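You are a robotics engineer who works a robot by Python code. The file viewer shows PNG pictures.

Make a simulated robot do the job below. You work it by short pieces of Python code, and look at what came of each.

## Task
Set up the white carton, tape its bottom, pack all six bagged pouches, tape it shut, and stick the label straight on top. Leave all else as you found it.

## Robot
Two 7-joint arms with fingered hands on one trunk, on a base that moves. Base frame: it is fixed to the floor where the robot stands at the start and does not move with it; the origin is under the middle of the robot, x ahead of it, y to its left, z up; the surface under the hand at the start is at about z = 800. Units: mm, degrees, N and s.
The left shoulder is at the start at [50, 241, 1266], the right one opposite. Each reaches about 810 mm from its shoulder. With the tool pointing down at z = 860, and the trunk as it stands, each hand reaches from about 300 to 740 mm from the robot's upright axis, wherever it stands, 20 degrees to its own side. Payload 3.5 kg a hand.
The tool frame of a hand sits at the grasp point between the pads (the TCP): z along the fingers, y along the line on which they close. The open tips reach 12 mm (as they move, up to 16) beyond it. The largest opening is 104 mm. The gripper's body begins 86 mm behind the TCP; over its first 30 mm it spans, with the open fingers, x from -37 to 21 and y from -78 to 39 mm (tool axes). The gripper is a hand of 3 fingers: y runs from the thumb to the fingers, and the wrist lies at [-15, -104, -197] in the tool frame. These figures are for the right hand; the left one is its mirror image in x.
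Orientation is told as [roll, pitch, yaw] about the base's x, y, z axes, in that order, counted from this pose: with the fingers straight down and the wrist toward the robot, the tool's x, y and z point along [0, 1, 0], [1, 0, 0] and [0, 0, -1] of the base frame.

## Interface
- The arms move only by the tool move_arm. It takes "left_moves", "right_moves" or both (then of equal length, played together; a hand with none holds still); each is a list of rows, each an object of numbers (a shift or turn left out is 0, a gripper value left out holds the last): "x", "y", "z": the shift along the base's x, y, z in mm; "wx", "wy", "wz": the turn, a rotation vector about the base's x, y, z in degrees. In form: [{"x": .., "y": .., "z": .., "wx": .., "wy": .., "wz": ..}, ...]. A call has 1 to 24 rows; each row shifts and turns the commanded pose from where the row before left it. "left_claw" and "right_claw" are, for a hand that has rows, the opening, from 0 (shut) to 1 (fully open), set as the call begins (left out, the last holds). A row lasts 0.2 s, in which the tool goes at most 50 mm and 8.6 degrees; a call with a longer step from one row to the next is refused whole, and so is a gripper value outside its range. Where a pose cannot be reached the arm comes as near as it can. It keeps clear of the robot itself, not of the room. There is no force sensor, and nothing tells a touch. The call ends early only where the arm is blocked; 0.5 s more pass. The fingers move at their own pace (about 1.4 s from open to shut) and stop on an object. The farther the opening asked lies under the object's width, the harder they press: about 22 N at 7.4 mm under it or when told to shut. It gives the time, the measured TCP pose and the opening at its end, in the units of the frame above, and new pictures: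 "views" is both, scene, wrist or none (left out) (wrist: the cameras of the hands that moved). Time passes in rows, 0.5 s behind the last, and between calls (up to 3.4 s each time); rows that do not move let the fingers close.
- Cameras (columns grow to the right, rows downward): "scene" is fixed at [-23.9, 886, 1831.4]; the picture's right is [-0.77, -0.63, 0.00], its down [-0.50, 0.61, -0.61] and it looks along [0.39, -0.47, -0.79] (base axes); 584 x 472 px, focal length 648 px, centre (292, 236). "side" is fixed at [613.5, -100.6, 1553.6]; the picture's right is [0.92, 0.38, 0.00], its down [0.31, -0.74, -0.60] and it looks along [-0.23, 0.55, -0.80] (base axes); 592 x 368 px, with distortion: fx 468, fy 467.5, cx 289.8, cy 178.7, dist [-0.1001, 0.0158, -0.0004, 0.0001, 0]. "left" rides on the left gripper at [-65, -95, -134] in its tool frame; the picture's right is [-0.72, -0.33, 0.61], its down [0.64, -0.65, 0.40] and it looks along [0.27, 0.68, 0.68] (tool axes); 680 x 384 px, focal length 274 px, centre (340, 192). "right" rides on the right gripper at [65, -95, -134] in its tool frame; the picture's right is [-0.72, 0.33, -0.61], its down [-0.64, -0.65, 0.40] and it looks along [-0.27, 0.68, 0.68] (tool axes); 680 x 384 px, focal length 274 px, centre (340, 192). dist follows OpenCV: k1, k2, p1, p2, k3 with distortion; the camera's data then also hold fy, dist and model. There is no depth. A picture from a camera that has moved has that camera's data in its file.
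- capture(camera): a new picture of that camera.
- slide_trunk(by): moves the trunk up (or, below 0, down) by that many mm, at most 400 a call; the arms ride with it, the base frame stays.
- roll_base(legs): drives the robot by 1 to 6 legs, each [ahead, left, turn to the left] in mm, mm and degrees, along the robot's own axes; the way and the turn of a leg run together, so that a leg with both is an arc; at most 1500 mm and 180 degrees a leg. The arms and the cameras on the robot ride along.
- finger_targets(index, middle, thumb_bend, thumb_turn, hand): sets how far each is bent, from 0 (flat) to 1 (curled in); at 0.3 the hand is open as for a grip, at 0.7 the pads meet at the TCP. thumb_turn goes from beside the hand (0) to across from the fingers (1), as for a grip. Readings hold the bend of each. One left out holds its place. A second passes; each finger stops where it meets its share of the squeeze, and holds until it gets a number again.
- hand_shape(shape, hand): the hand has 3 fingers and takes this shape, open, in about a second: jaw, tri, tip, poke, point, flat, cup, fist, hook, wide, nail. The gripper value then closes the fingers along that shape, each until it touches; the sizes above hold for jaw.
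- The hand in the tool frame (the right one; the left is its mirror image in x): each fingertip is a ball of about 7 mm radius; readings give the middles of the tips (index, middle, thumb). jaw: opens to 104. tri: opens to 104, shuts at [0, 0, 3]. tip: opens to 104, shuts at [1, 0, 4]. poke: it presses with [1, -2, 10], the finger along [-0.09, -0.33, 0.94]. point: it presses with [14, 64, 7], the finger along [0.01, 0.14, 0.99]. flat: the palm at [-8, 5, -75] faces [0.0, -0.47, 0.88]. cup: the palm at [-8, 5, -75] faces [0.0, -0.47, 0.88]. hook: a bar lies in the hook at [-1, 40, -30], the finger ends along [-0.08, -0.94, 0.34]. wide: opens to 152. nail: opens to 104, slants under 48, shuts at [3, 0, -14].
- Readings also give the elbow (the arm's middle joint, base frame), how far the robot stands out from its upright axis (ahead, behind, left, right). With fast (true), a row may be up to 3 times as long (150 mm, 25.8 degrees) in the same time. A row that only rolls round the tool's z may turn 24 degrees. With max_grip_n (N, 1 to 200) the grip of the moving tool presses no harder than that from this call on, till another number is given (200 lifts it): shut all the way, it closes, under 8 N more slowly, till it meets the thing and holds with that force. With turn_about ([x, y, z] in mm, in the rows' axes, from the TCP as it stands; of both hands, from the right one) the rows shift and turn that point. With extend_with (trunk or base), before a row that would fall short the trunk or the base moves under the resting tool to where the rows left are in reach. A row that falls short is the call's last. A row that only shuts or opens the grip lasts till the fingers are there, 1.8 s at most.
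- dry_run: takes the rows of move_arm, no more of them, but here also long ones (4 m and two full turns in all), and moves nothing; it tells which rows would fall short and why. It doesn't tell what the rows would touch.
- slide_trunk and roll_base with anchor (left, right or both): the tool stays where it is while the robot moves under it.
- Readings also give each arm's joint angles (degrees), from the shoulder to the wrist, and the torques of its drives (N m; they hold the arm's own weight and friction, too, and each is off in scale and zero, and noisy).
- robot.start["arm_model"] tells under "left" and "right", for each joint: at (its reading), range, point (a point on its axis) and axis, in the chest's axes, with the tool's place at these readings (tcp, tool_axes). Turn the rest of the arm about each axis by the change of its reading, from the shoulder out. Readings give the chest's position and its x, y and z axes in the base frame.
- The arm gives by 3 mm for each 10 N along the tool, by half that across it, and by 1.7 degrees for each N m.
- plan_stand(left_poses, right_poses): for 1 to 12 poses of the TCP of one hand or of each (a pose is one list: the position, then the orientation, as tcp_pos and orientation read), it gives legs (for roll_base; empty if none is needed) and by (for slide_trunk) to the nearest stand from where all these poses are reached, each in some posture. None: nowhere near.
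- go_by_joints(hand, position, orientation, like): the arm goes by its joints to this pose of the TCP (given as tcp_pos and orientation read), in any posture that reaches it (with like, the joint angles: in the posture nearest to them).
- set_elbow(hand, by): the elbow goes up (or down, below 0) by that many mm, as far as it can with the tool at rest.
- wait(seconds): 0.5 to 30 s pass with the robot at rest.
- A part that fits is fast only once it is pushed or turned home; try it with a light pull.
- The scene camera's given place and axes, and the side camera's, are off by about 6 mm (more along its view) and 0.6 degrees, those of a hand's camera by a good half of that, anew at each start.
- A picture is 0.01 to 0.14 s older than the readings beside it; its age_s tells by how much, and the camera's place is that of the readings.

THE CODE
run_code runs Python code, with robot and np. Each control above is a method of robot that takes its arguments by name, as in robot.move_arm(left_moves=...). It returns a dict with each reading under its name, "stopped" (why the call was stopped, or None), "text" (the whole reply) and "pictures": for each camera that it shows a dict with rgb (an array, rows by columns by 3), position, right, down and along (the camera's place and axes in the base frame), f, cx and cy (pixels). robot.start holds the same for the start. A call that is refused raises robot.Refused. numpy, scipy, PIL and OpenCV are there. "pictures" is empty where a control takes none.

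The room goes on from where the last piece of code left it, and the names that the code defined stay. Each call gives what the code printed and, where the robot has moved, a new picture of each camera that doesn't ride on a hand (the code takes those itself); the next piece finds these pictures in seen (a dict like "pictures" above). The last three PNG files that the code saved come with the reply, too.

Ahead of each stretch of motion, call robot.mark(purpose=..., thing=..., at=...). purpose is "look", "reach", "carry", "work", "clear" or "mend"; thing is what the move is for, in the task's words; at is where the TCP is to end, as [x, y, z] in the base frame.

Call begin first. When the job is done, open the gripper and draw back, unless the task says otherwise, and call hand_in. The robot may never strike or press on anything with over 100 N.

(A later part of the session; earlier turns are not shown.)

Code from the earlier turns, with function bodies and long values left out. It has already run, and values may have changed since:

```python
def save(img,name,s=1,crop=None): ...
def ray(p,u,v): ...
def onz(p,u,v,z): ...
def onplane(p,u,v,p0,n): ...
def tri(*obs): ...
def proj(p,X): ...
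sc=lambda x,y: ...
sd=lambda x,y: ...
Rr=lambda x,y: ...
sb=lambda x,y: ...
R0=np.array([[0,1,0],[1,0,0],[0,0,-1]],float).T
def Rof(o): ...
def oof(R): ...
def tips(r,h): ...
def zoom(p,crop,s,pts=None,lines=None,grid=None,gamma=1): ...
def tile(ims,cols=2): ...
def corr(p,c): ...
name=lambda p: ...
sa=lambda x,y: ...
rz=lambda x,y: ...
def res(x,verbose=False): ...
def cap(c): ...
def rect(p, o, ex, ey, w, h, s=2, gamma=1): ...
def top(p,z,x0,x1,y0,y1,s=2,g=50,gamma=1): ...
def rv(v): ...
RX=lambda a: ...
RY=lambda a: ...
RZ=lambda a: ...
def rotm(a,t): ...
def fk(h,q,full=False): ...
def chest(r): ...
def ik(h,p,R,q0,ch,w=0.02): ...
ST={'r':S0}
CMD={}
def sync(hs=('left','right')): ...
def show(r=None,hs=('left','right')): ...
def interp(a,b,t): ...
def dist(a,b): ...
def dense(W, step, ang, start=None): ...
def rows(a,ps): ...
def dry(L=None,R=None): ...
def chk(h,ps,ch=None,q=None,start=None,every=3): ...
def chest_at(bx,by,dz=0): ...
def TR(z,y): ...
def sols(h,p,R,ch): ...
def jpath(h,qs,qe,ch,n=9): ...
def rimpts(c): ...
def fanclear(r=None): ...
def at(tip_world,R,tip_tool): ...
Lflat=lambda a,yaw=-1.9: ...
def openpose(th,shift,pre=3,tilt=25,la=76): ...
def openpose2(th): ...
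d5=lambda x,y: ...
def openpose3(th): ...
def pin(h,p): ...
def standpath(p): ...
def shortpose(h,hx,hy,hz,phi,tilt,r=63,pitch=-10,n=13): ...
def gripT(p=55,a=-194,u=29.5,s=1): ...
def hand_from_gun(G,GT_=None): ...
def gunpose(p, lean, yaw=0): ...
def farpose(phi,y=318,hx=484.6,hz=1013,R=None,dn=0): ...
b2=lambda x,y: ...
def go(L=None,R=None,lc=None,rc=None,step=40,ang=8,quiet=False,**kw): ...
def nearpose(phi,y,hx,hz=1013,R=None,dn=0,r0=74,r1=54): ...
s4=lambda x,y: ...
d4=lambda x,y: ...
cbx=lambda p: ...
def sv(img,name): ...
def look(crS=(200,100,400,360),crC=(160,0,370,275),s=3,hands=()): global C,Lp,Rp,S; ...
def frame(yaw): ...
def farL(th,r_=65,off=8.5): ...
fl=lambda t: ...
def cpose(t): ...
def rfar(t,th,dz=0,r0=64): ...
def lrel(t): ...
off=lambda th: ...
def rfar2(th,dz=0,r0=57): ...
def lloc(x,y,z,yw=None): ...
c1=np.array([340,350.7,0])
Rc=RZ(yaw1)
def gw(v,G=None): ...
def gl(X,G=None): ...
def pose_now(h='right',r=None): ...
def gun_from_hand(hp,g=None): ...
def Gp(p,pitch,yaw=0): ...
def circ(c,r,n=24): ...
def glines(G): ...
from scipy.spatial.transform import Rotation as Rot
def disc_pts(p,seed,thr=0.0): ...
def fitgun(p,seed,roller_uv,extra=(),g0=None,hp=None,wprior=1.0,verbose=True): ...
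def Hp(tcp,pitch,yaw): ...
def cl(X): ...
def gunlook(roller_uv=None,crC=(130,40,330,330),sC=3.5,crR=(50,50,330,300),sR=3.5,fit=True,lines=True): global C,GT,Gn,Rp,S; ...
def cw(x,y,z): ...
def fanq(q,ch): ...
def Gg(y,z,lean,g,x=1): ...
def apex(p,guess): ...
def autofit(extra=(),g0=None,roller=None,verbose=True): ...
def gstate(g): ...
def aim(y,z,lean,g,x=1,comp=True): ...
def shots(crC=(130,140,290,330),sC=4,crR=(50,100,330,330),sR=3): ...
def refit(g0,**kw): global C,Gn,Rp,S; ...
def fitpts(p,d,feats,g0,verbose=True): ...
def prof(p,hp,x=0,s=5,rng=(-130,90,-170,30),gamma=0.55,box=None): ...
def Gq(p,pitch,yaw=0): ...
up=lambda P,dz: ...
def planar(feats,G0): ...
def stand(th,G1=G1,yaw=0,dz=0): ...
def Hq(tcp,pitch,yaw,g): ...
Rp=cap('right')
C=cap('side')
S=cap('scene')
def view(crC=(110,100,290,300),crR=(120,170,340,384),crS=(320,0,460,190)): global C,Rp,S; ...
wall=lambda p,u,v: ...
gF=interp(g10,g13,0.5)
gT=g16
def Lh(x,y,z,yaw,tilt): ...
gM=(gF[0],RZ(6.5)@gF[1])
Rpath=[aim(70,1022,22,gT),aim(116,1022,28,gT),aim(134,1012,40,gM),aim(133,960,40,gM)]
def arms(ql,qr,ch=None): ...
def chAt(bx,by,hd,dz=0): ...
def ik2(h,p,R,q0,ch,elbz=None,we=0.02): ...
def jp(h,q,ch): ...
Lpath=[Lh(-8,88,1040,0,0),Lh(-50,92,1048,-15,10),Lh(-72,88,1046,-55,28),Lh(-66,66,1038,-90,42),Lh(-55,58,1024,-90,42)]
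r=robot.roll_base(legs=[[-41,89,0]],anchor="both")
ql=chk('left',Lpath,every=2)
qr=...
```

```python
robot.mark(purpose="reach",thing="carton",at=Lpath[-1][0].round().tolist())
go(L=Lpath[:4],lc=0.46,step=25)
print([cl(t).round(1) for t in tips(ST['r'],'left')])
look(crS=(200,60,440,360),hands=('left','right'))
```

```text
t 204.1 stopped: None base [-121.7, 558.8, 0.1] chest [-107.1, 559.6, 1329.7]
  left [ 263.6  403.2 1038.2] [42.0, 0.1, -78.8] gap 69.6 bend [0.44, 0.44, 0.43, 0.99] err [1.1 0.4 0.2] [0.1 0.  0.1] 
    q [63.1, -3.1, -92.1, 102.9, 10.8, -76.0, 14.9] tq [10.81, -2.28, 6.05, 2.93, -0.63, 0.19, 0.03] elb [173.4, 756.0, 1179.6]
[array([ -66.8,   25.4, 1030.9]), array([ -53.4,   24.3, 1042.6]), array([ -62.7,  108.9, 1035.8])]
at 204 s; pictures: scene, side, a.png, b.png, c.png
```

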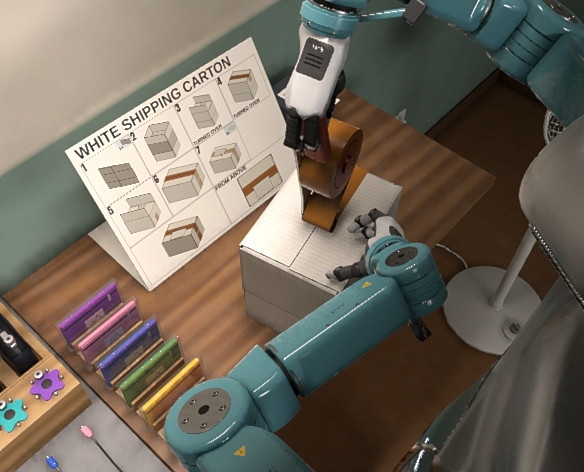

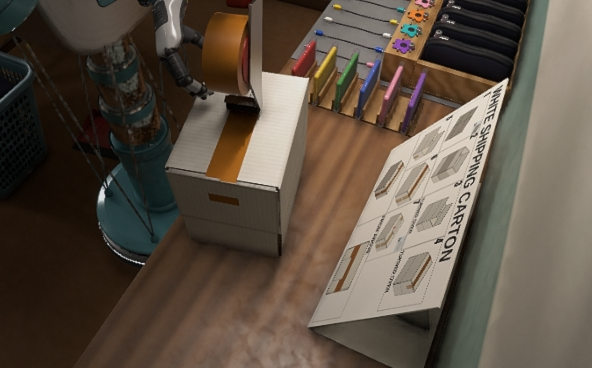

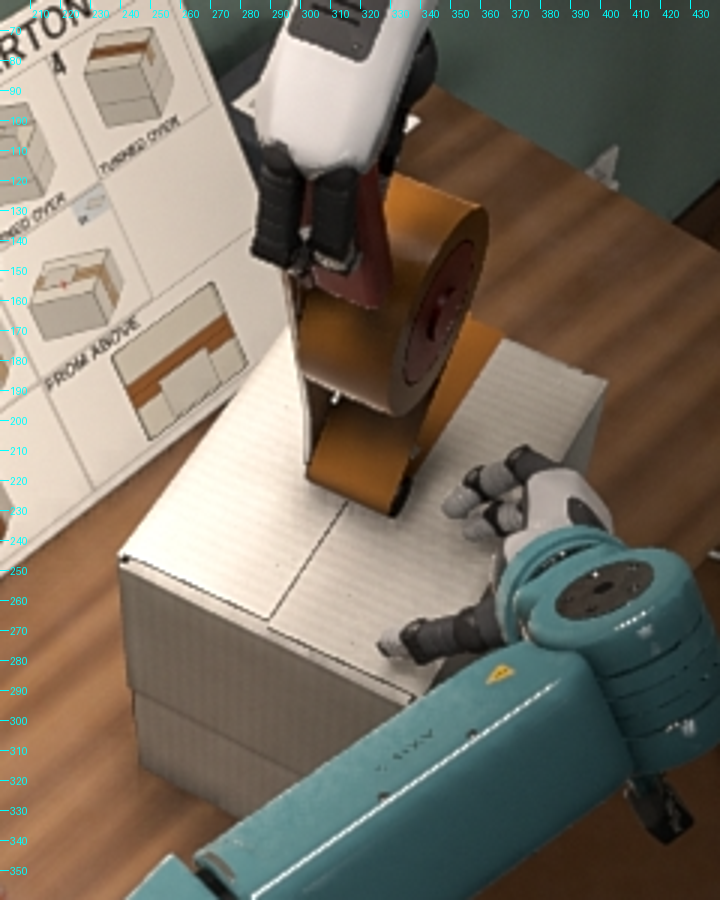

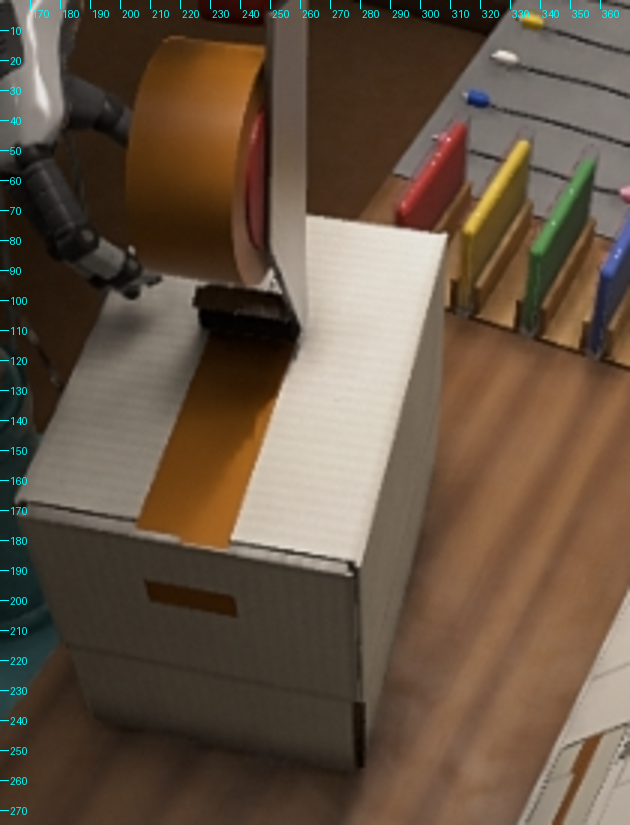

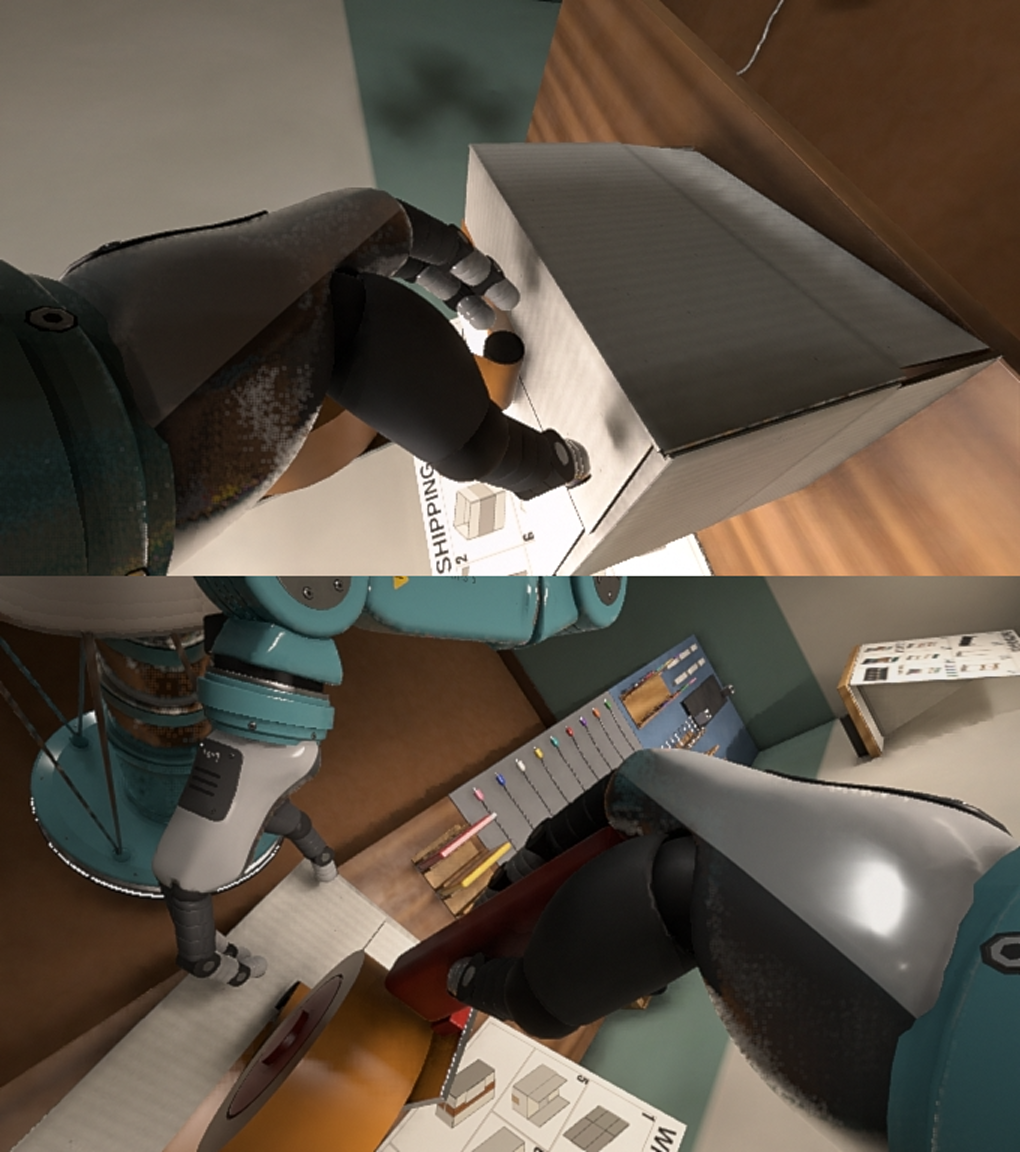

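```python
def boxlines(hx=88,hy=124,z=1014,zb=800):
    T=[cw(a*hx,b*hy,z) for a,b in((-1,-1),(1,-1),(1,1),(-1,1),(-1,-1))]
    return [T]+[[t,np.r_[t[:2],zb]] for t in T[:4]]+[[cw(1,-hy,z),cw(1,hy,z)]]
for p,uvs in ((S,[(239.8,245.7),(338,293),(402.3,187),(289.5,267)]),(C,[(165,167),(278.5,188),(308.5,78),(220.5,179)])):
    print([cl(onz(p,u,v,1014)).round(1).tolist() for u,v in uvs])
save(zoom(S,(220,150,420,340),5,lines=boxlines(),grid=10),'a.png');save(zoom(C,(150,50,330,270),4.5,lines=boxlines(),grid=10),'b.png')
show()
```

```text
[[90.5, 116.9, 1014.0], [-80.0, 120.3, 1014.0], [-83.1, -116.2, 1014.0], [4.4, 114.4, 1014.0]]
[[-83.3, -117.6, 1014.0], [89.2, -122.3, 1014.0], [91.8, 115.4, 1014.0], [3.8, -122.9, 1014.0]]
t 204.1 stopped: None base [-121.7, 558.8, 0.1] chest [-107.1, 559.6, 1329.7]
  left [ 263.6  403.2 1038.2] [42.0, 0.1, -78.8] gap 69.6 bend [0.44, 0.44, 0.43, 0.99] err [1.1 0.4 0.2] [0.1 0.  0.1] 
    q [63.1, -3.1, -92.1, 102.9, 10.8, -76.0, 14.9] tq [10.81, -2.28, 6.05, 2.93, -0.63, 0.19, 0.03] elb [173.4, 756.0, 1179.6]
  right [ 327.1  410.4 1246.4] [-2.5, 10.6, 100.9] gap 14.4 bend [0.65, 0.65, 0.61, 1.0] err [0.9 0.7 1. ] [ 0.1  0.  -0. ] 
    q [90.1, 35.3, -60.1, 89.4, 105.1, -97.9, -43.1] tq [13.72, -0.73, 4.42, 0.19, 0.24, 0.21, 0.01] elb [175.0, 166.1, 1329.0]
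at 204 s; pictures: a.png, b.png
```

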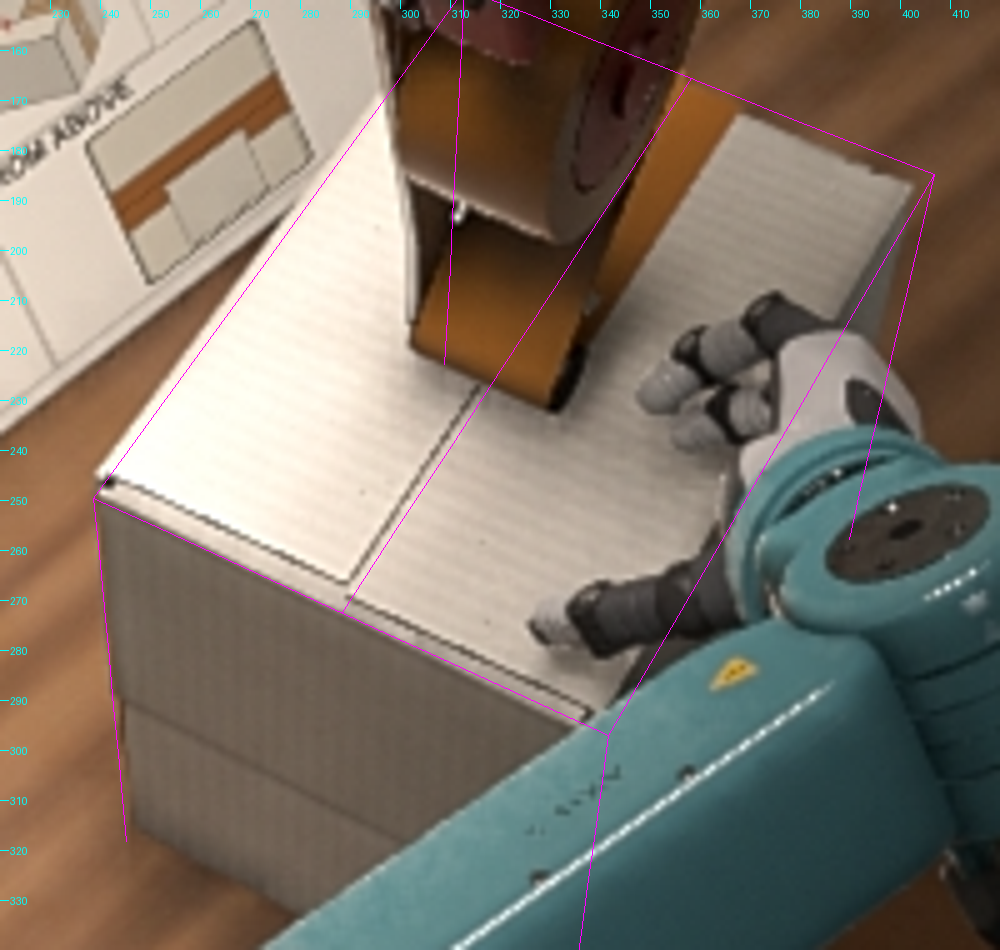

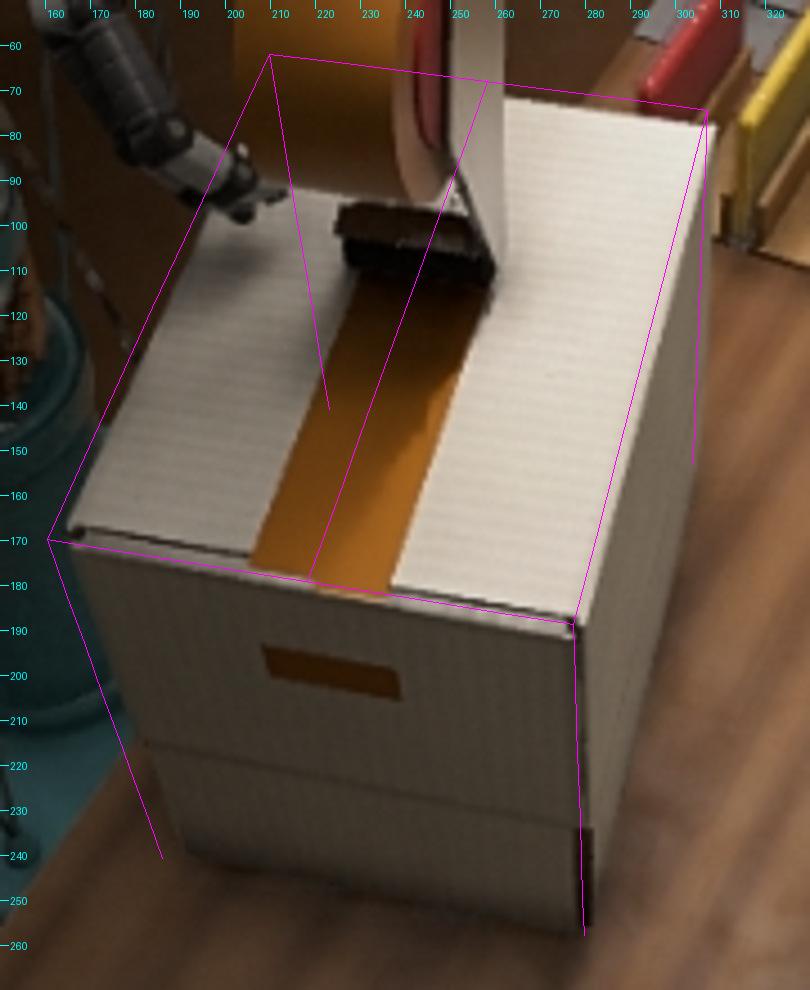

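```python
c1=c1+Rc@np.array([3,-1.5,0])
CMD['left']=(CMD['left'][0]+[0.8,0.3,0],CMD['left'][1])
Rl=Rc@RX(-3.4)@RY(-42)@RZ(-90)@R0
Lp1=(cw(-60,60,1029),Rl); Lp2=(cw(-59,60,1020.5),Rl)
robot.mark(purpose="work",thing="carton",at=Lp2[0].round().tolist())
go(L=[Lp1,Lp2],step=[12,5])
print([cl(t).round(1) for t in tips(ST['r'],'left')])
gstate(gT)
P1=aim(65,1022,21,gT,x=2)
robot.mark(purpose="work",thing="bottom tape",at=P1[0].round().tolist())
go(R=[P1],step=15)
gstate(gT)
look(crS=(200,60,440,360),hands=('left','right'))
```

```text
t 205.4 stopped: None base [-121.7, 558.8, 0.1] chest [-107.6, 560.0, 1329.8]
  left [ 274.3  397.2 1024.9] [42.3, -3.6, -78.7] gap 69.2 bend [0.44, 0.44, 0.43, 1.0] err [ 0.5 -0.1  4.4] [-0.1 -0.3  0.2] 
    q [60.8, -2.1, -92.7, 100.4, 6.0, -70.5, 17.2] tq [7.09, -0.85, 3.25, 1.36, 0.62, 0.28, 0.15] elb [167.9, 763.2, 1168.0]
[array([ -60.1,   18.7, 1020.9]), array([ -47. ,   18.3, 1032. ]), array([ -54.8,  103.1, 1022.3])]
roller [   0.3   20.6 1025.9] lean 18.4 s axis [-0.996, 0.083, -0.02]
t 206.8 stopped: None base [-121.8, 558.8, 0.1] chest [-107.5, 560.2, 1329.1]
  right [ 320.2  464.2 1244.9] [-0.8, 13.2, 105.5] gap 14.2 bend [0.66, 0.66, 0.61, 1.0] err [ 1.3 -0.1  1.3] [-0.1  0.3 -0.5] 
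    q [91.7, 25.9, -62.5, 86.3, 103.5, -99.0, -41.1] tq [13.85, 0.0, 4.93, 0.7, 0.31, 0.51, 0.03] elb [196.0, 211.0, 1335.9]
roller [   1.7   64.4 1026.4] lean 21.1 s axis [-1.0, 0.008, 0.005]
at 207 s; pictures: scene, side, a.png, b.png, c.png
```

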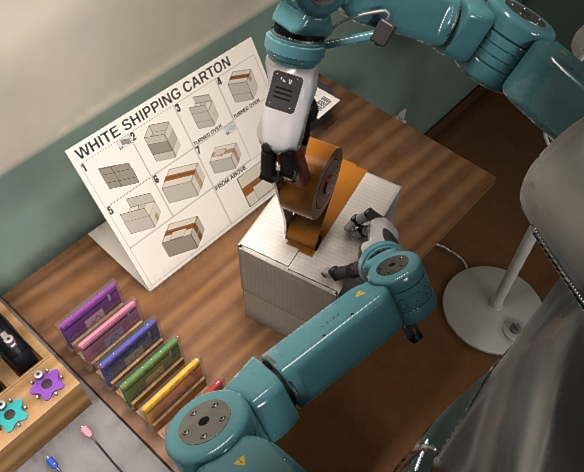

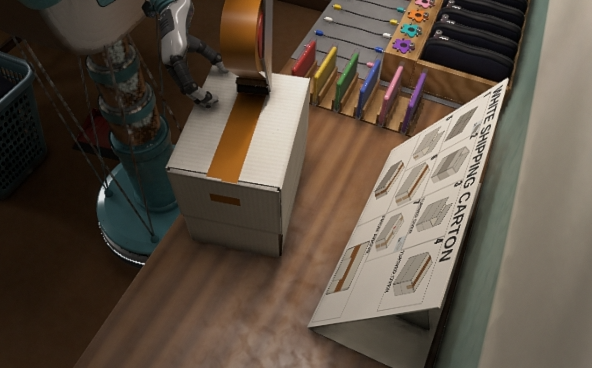

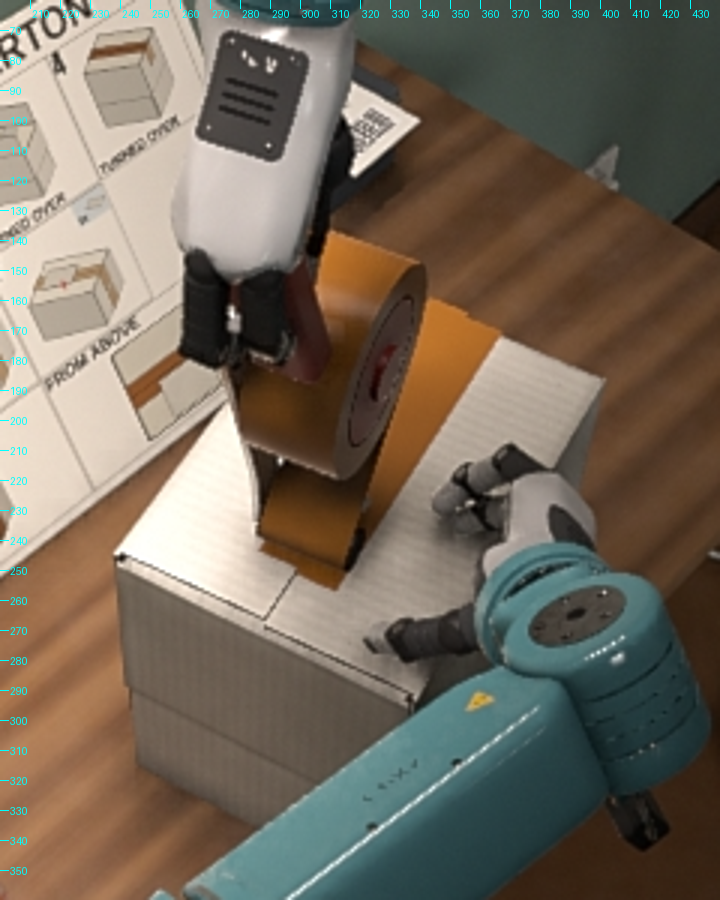

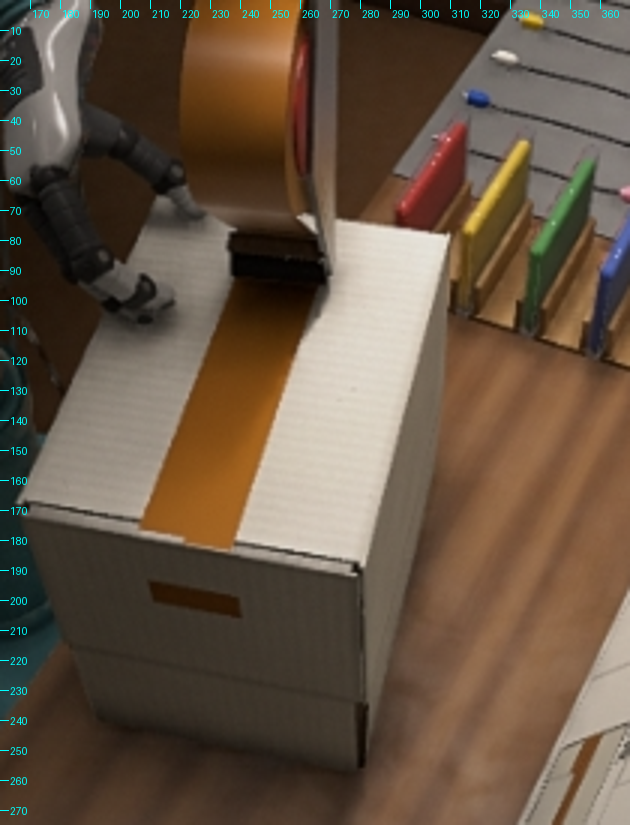

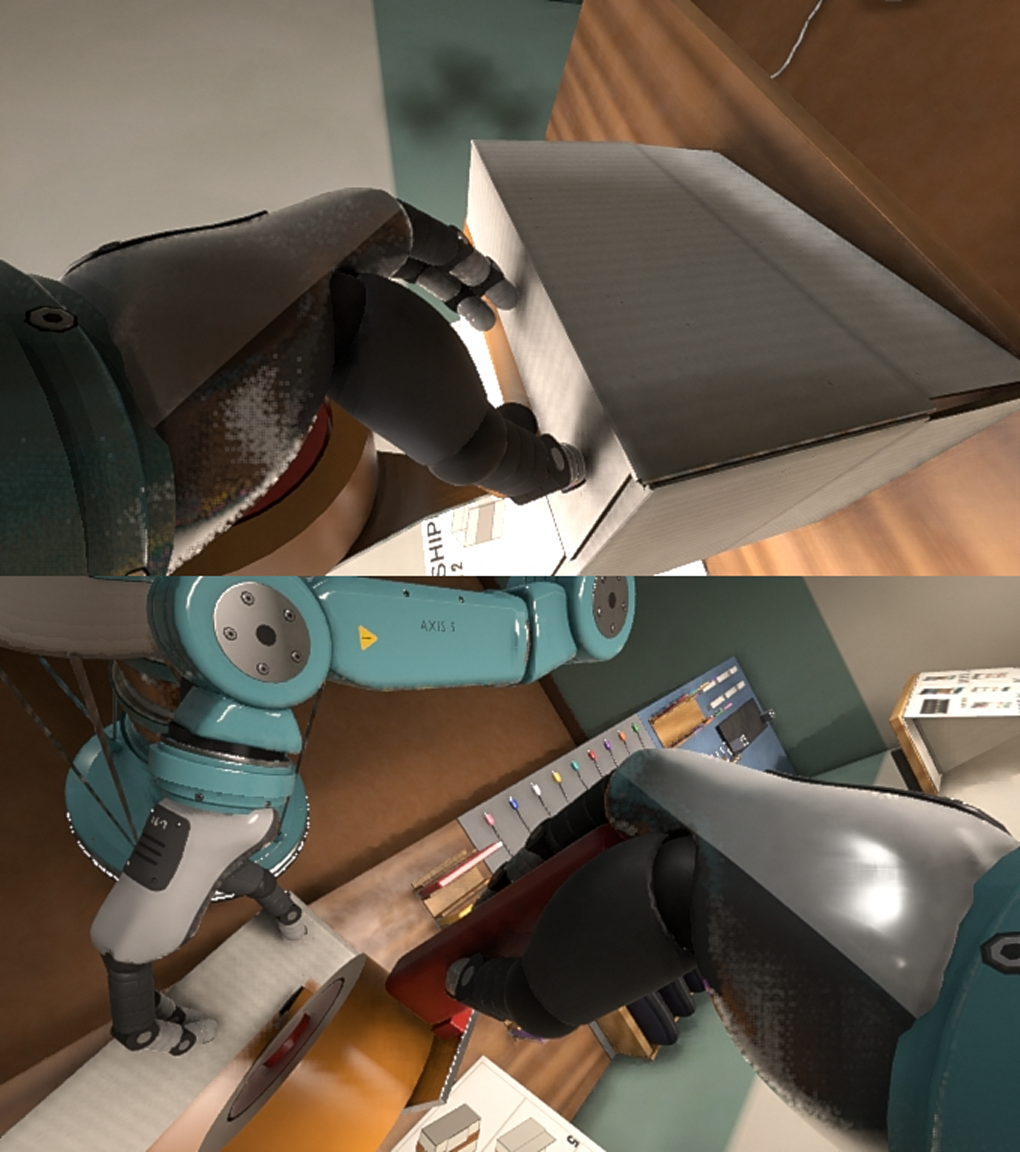

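```python
P1=aim(110,1022,26,gT,x=2)
robot.mark(purpose="work",thing="bottom tape",at=P1[0].round().tolist())
go(R=[P1],step=15)
gstate(gT)
view(crC=(200,20,330,130),crS=(220,190,350,330))
print(arms(ST['r']['left_joint angles'],ST['r']['right_joint angles']))
```

```text
t 208.3 stopped: None base [-121.7, 558.8, 0.1] chest [-107.4, 559.8, 1329.2]
  right [ 308.8  523.5 1238.6] [-0.6, 18.2, 105.5] gap 14.2 bend [0.66, 0.66, 0.62, 1.0] err [ 2.2 -3.5  0.4] [-0.1  0.  -0.6] 
    q [94.0, 15.5, -66.2, 83.9, 99.3, -98.5, -34.3] tq [14.94, -0.56, 4.72, 0.44, 0.19, 0.28, 0.02] elb [212.9, 265.7, 1344.6]
roller [   2.6  105.9 1025.5] lean 26.1 s axis [-1.0, 0.01, 0.001]
(np.float64(183.0), array([ 139. ,  534.9, 1172.4]), array([ 308.8,  524.1, 1238.5]))
at 208 s; pictures: scene, side, b.png, c.png, a.png
```

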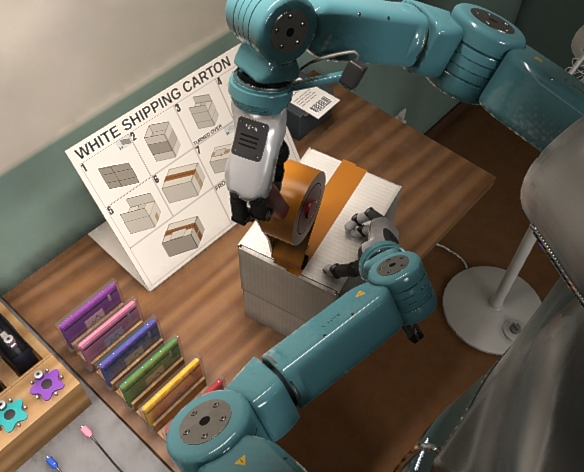

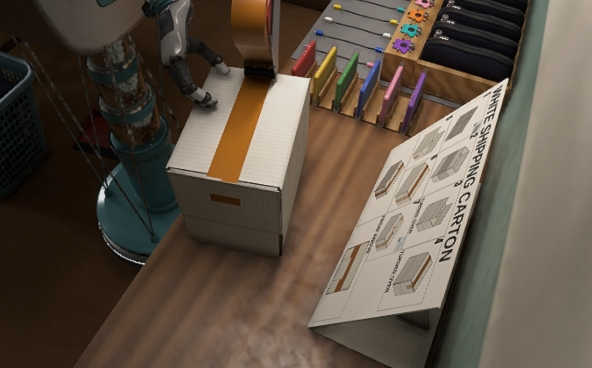

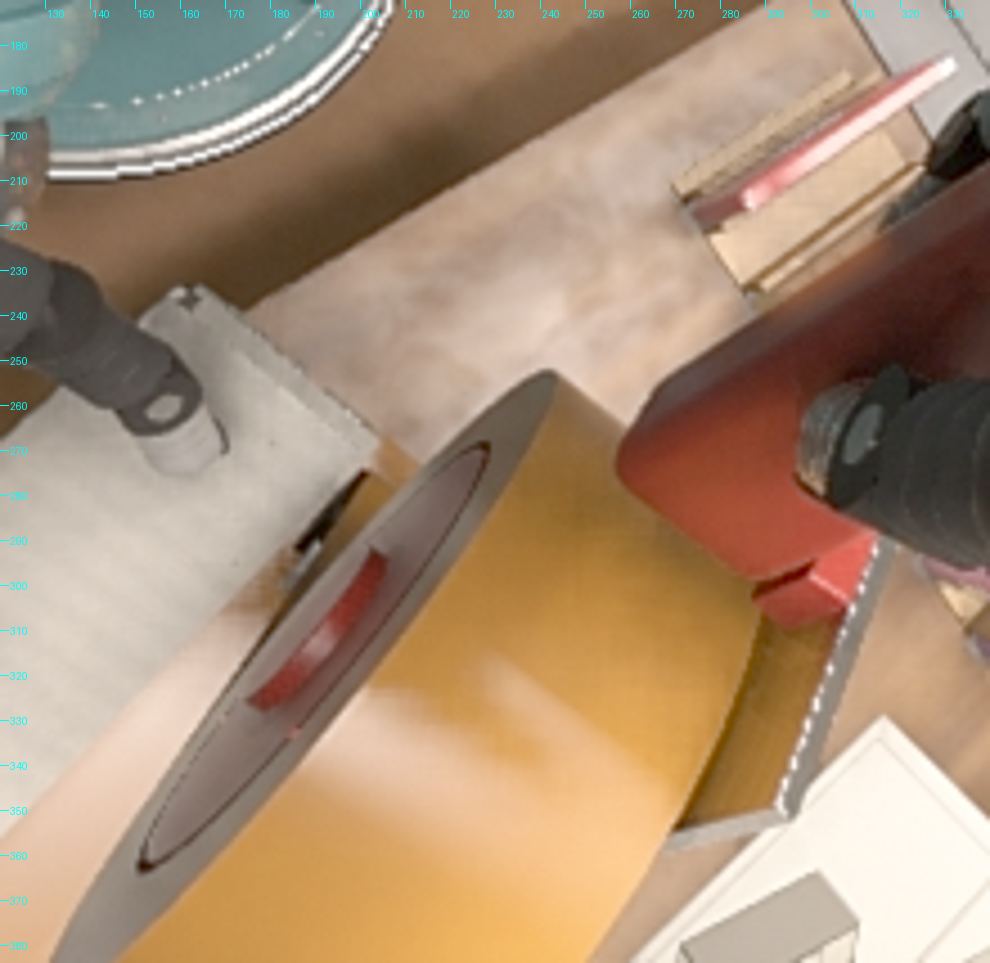

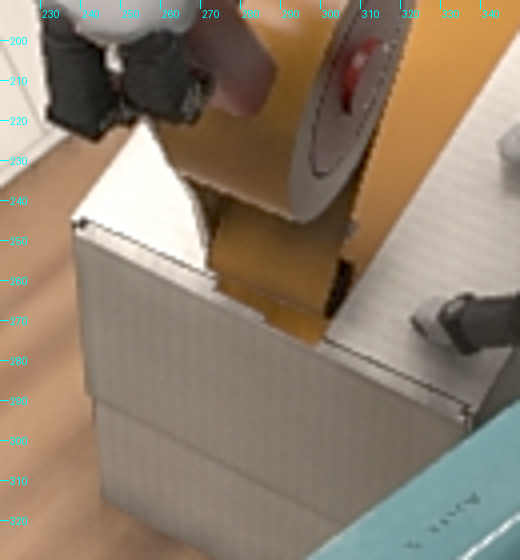

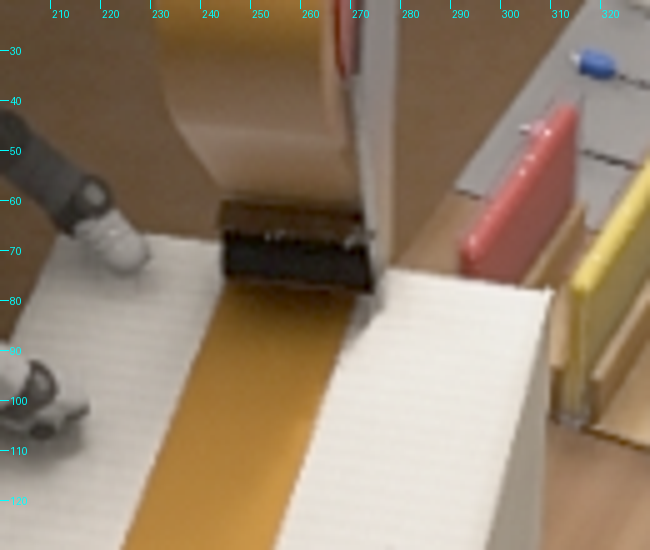

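```python
def gdef(d): # gun deflected by d deg (+ = toward thumb base), pivot at pinch
    return (gF[0],Rot.from_rotvec(np.radians(d)*Rot.from_matrix(gM[1]@gF[1].T).as_rotvec()/np.linalg.norm(Rot.from_matrix(gM[1]@gF[1].T).as_rotvec())).as_matrix()@gF[1])
ql=np.array(ST['r']['left_joint angles']);ch=chest(ST['r'])
for ln in (40,47,55):
    W=[aim(120,1022,30,gT,x=2),aim(130,1021,40,gF,x=2),aim(134,1012,ln-3,gdef(4),x=2),aim(134,1003,ln,gdef(7),x=2),aim(134,962,ln,gdef(9),x=2)]
    q=np.array(ST['r']['right_joint angles'])
    for P_ in W:
        q,e=ik('right',*P_,q,ch); cam=P_[0]+P_[1]@[75,-95,-134]
        x,Rt,ps,ax=fk('left',ql,True);Pw=ch[0]+ps@ch[1].T; dc=min(np.linalg.norm(Pw[3]+(Pw[5]-Pw[3])*t-cam) for t in np.linspace(0,1,20))
        print(ln,P_[0].round(),q.round(),'%.1f'%e,arms(ql,q)[0],'cam',dc.round())
    dry(R=W)
```

```text
40 [ 302.  551. 1233.] [101.  11. -77.  81. 104. -93. -33.] 0.0 171.0 cam 243.0
40 [ 293.  597. 1213.] [110.  -7. -93.  68. 106. -95. -28.] 0.0 152.0 cam 216.0
40 [ 295.  591. 1211.] [112.  -7. -97.  69. 109. -92. -29.] 0.0 153.0 cam 214.0
40 [ 293.  601. 1195.] [ 112.  -13. -101.   63.  108.  -94.  -29.] 0.0 147.0 cam 195.0
40 [ 293.  601. 1154.] [ 107.  -15. -103.   63.  104.  -93.  -28.] 0.0 144.0 cam 155.0
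every row is in reach
right fingertips at the last pose, as now bent (base frame): [[288.0, 605.0, 1142.0], [303.0, 608.0, 1142.0], [297.0, 587.0, 1166.0]]
47 [ 302.  551. 1233.] [101.  11. -77.  81. 104. -93. -33.] 0.0 171.0 cam 243.0
47 [ 293.  597. 1213.] [110.  -7. -93.  68. 106. -95. -28.] 0.0 152.0 cam 216.0
47 [ 290.  614. 1195.] [111. -17. -99.  59. 106. -97. -29.] 0.0 143.0 cam 193.0
47 [ 288.  623. 1179.] [ 101.  -21.  -90.   54.   90. -106.  -29.] 3.9 138.0 cam 171.0
47 [ 288.  623. 1138.] [  94.  -21.  -90.   56.   82. -106.  -28.] 7.0 133.0 cam 131.0
right hand would fall short: row 5 (row 5: joint 2 at its end (1 is at the shoulder); short by 5.0 mm and 0.0 degrees; the last pose is in reach with the trunk moved by -50.0 mm; with extend_with the robot looks for a place from which the rows are in reach)
right fingertips at the last pose, as now bent (base frame): [[284.0, 625.0, 1125.0], [299.0, 629.0, 1125.0], [292.0, 610.0, 1152.0]]
55 [ 302.  551. 1233.] [101.  11. -77.  81. 104. -93. -33.] 0.0 171.0 cam 243.0
55 [ 293.  597. 1213.] [110.  -7. -93.  68. 106. -95. -28.] 0.0 152.0 cam 216.0
55 [ 286.  637. 1175.] [ 101.  -21.  -90.   57.   89. -105.  -27.] 15.8 132.0 cam 164.0
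55 [ 284.  645. 1157.] [  97.  -21.  -90.   60.   83. -106.  -25.] 31.9 124.0 cam 139.0
55 [ 284.  645. 1116.] [  90.  -21.  -90.   61.   76. -106.  -24.] 35.8 116.0 cam 97.0
right hand would fall short: row 3, 4, 5 (row 3: joint 2 at its end (1 is at the shoulder); short by 10.0 mm and 3.0 degrees; no clear posture reaches the last pose from here; it does with the base 0.0 mm ahead and 100.0 to the left; it does with the tool turned by [11.0, -2.0, 10.0] degrees about the base axes; with extend_with the robot looks for a place from which the rows are in reach)
right fingertips at the last pose, as now bent (base frame): [[280.0, 646.0, 1103.0], [295.0, 649.0, 1103.0], [287.0, 635.0, 1131.0]]
at 208 s; pictures: scene, side
```

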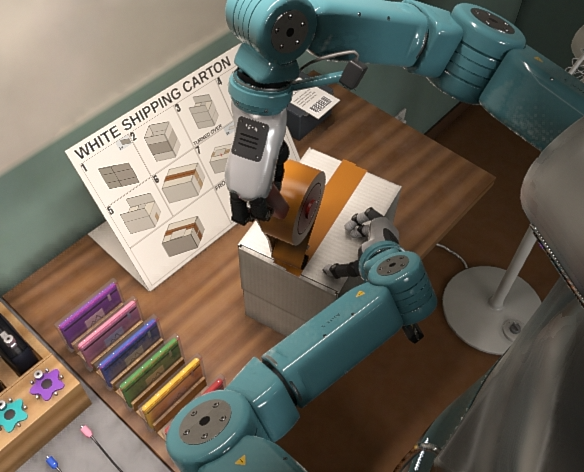

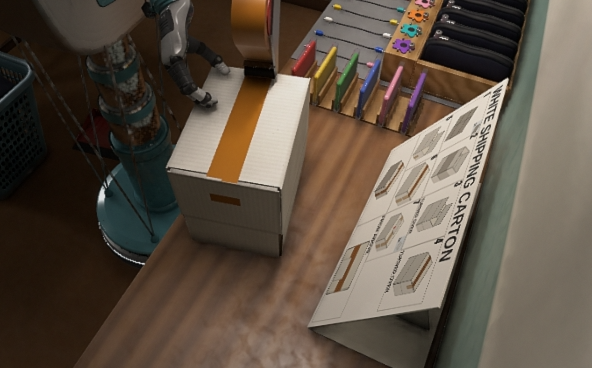

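```python
W=[aim(120,1022,31,gT,x=1),aim(130,1022,40,gF,x=1),aim(134,1013,40,gdef(3),x=1),aim(134,1005,41,gdef(6),x=1)]
robot.mark(purpose="work",thing="bottom tape",at=W[-1][0].round().tolist())
go(R=W,step=15)
gstate(gdef(6)); show(hs=['left'])
view(crC=(200,20,330,130),crS=(220,190,350,330))
```

```text
t 210.5 stopped: None base [-121.7, 558.8, 0.1] chest [-108.0, 560.1, 1327.6]
  right [ 292.4  605.6 1194.9] [-0.6, 46.3, 102.5] gap 13.8 bend [0.65, 0.65, 0.63, 1.0] err [ 1.4  1.5 -0.4] [ 1.2  0.2 -0.1] 
    q [105.6, -12.5, -90.7, 63.2, 98.0, -100.5, -27.3] tq [16.33, 2.98, 3.98, -1.02, -0.84, -1.5, -0.01] elb [194.5, 413.8, 1386.0]
roller [   2.4  139.3 1005. ] lean 39.8 s axis [-1.0, 0.003, -0.0]
t 210.5 stopped: None base [-121.7, 558.8, 0.1] chest [-108.0, 560.1, 1327.6]
  left [ 273.4  395.4 1025.5] [42.2, -3.9, -79.0] gap 67.2 bend [0.44, 0.43, 0.44, 1.0] err [-0.4 -1.9  5. ] [-0.5 -0.3 -0.1] 
    q [61.2, -2.0, -92.6, 100.8, 6.3, -70.5, 17.2] tq [7.49, -0.53, 3.27, 1.61, 0.55, -0.05, 0.16] elb [161.3, 768.0, 1168.0]
at 210 s; pictures: scene, side, b.png, c.png, a.png
```

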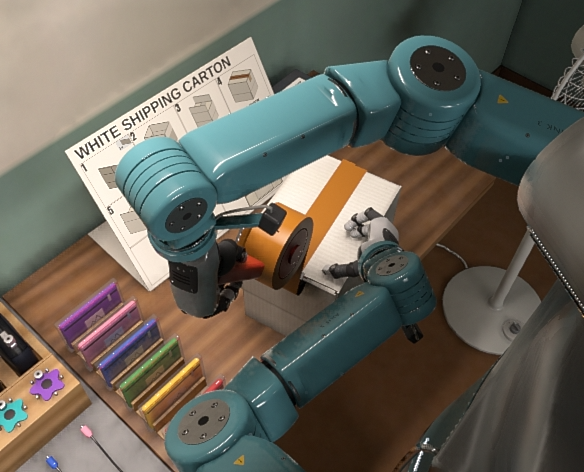

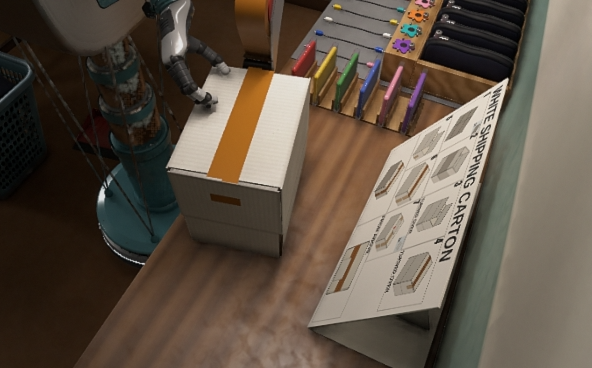

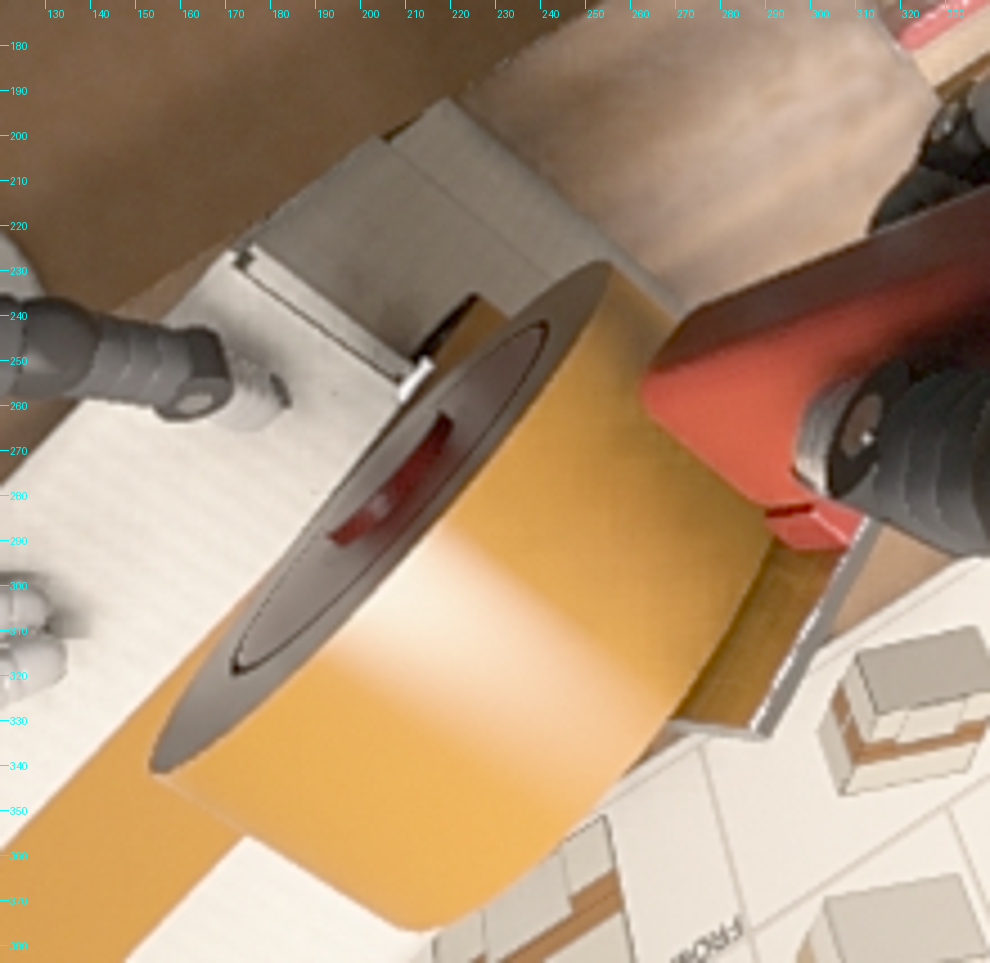

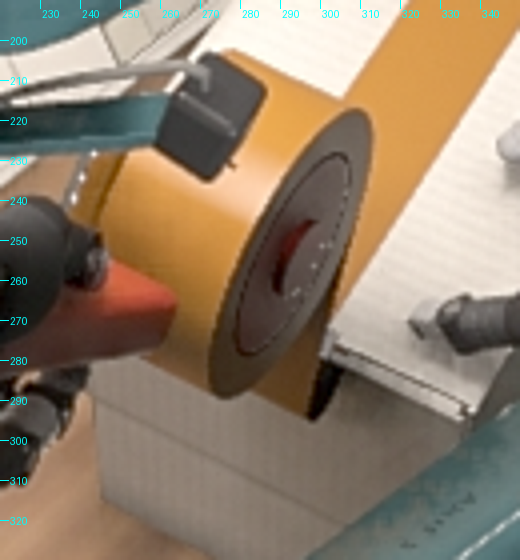

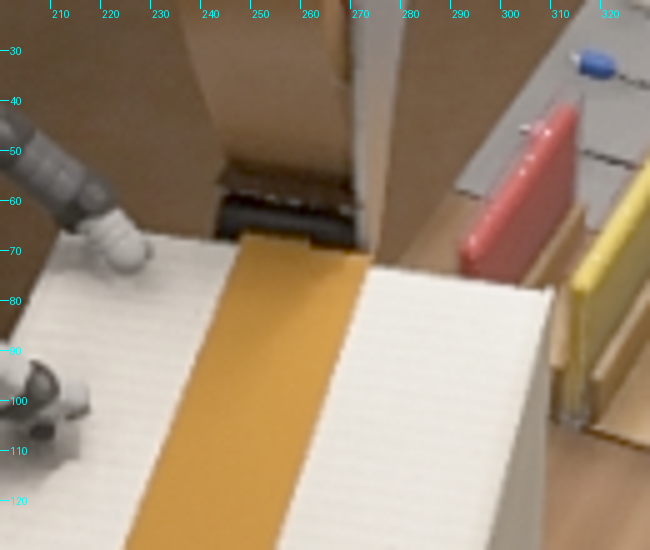

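```python
ims=[]
for d in (2,5):
    G=gstate(gdef(d))
    ims.append((zoom(Rp,(140,210,320,384),4,lines=glines(G),gamma=0.6),zoom(S,(240,195,340,310),5,lines=glines(G),gamma=0.6),zoom(C,(220,20,300,90),6,lines=glines(G),gamma=0.6)))
for k,nm in enumerate('abc'):
    sv(np.hstack([np.asarray(im[k]) for im in ims]),nm+'.png')
```

```text
roller [   2.3  126.4 1013.9] lean 43.8 s axis [-1.0, 0.003, -0.0]
roller [   2.4  136.  1007.1] lean 40.8 s axis [-1.0, 0.003, -0.0]
at 210 s; pictures: a.png, b.png, c.png
```

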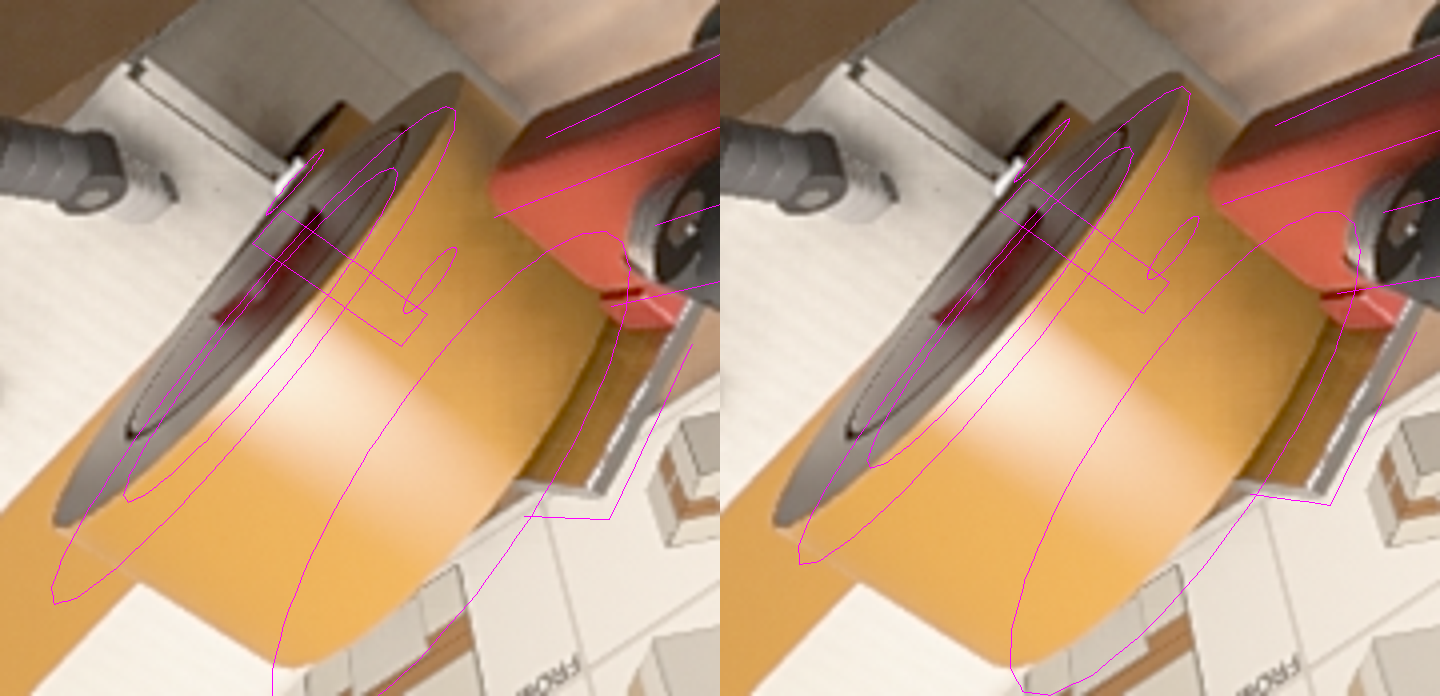

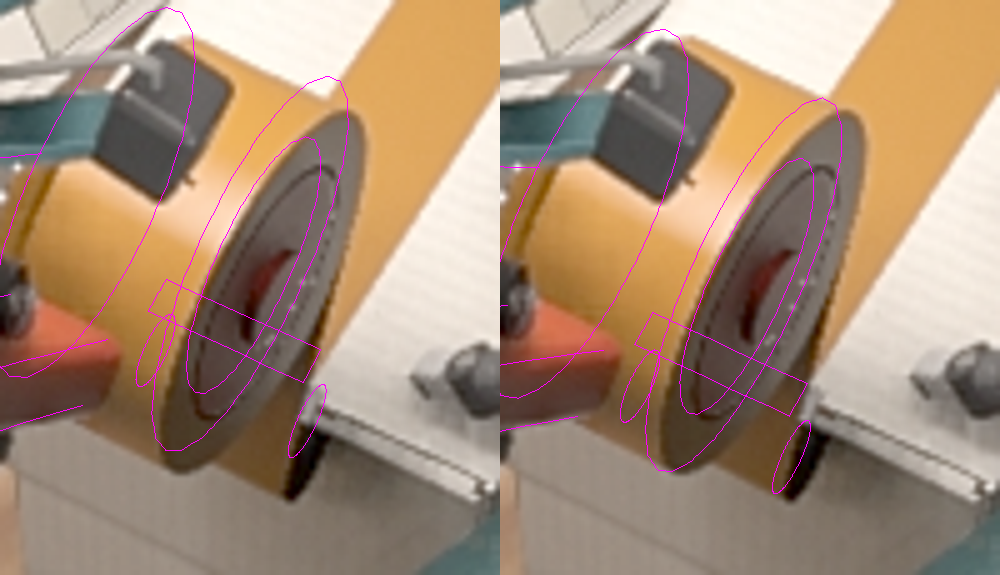

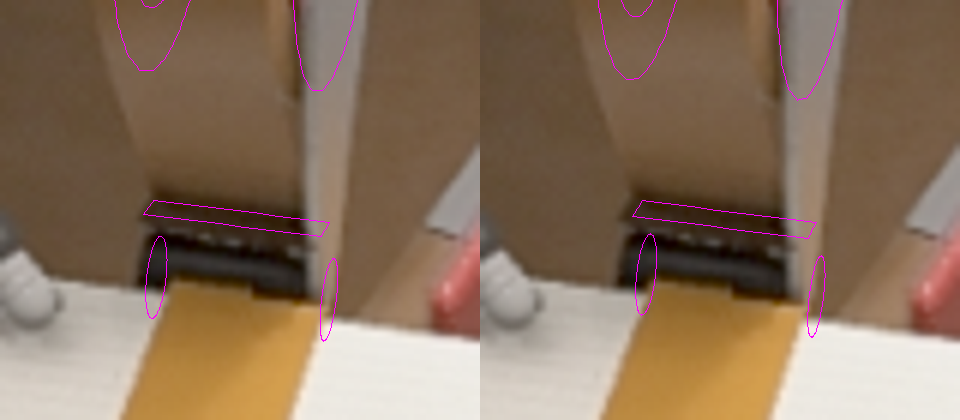

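```python
W=[aim(133.5,982,41,gdef(6),x=2.5),aim(133.5,961,41,gdef(6),x=3)]
robot.mark(purpose="work",thing="bottom tape",at=W[-1][0].round().tolist())
go(R=W,step=12)
gstate(gdef(6)); show(hs=['left'])
view(crC=(200,20,330,130),crS=(220,190,350,330)); Lp=cap('left'); save(zoom(Lp,(300,200,680,384),3,gamma=0.7),'a.png')
```

```text
t 211.7 stopped: None base [-121.7, 558.8, 0.0] chest [-107.5, 559.7, 1329.0]
  right [ 294.4  603.9 1151.5] [-0.9, 46.5, 102.3] gap 13.3 bend [0.65, 0.65, 0.63, 1.0] err [ 1.3 -0.1  0.2] [ 1.1 -0.  -0.1] 
    q [101.3, -12.0, -94.5, 65.0, 95.4, -96.1, -26.3] tq [15.49, 2.23, 4.03, -1.04, -0.52, -1.32, 0.01] elb [199.1, 410.8, 1370.2]
roller [  4.7 136.6 962. ] lean 40.0 s axis [-1.0, 0.002, -0.004]
t 211.7 stopped: None base [-121.7, 558.8, 0.0] chest [-107.5, 559.7, 1329.0]
  left [ 275.4  396.4 1023.4] [42.2, -4.0, -79.0] gap 68.2 bend [0.43, 0.43, 0.44, 1.0] err [ 1.6 -0.9  2.9] [-0.6 -0.3 -0.1] 
    q [61.0, -1.9, -92.8, 100.5, 6.0, -70.1, 17.3] tq [6.96, -1.52, 3.06, 1.31, 0.81, -0.2, 0.13] elb [166.8, 762.9, 1166.6]
at 212 s; pictures: scene, side, b.png, c.png, a.png
```

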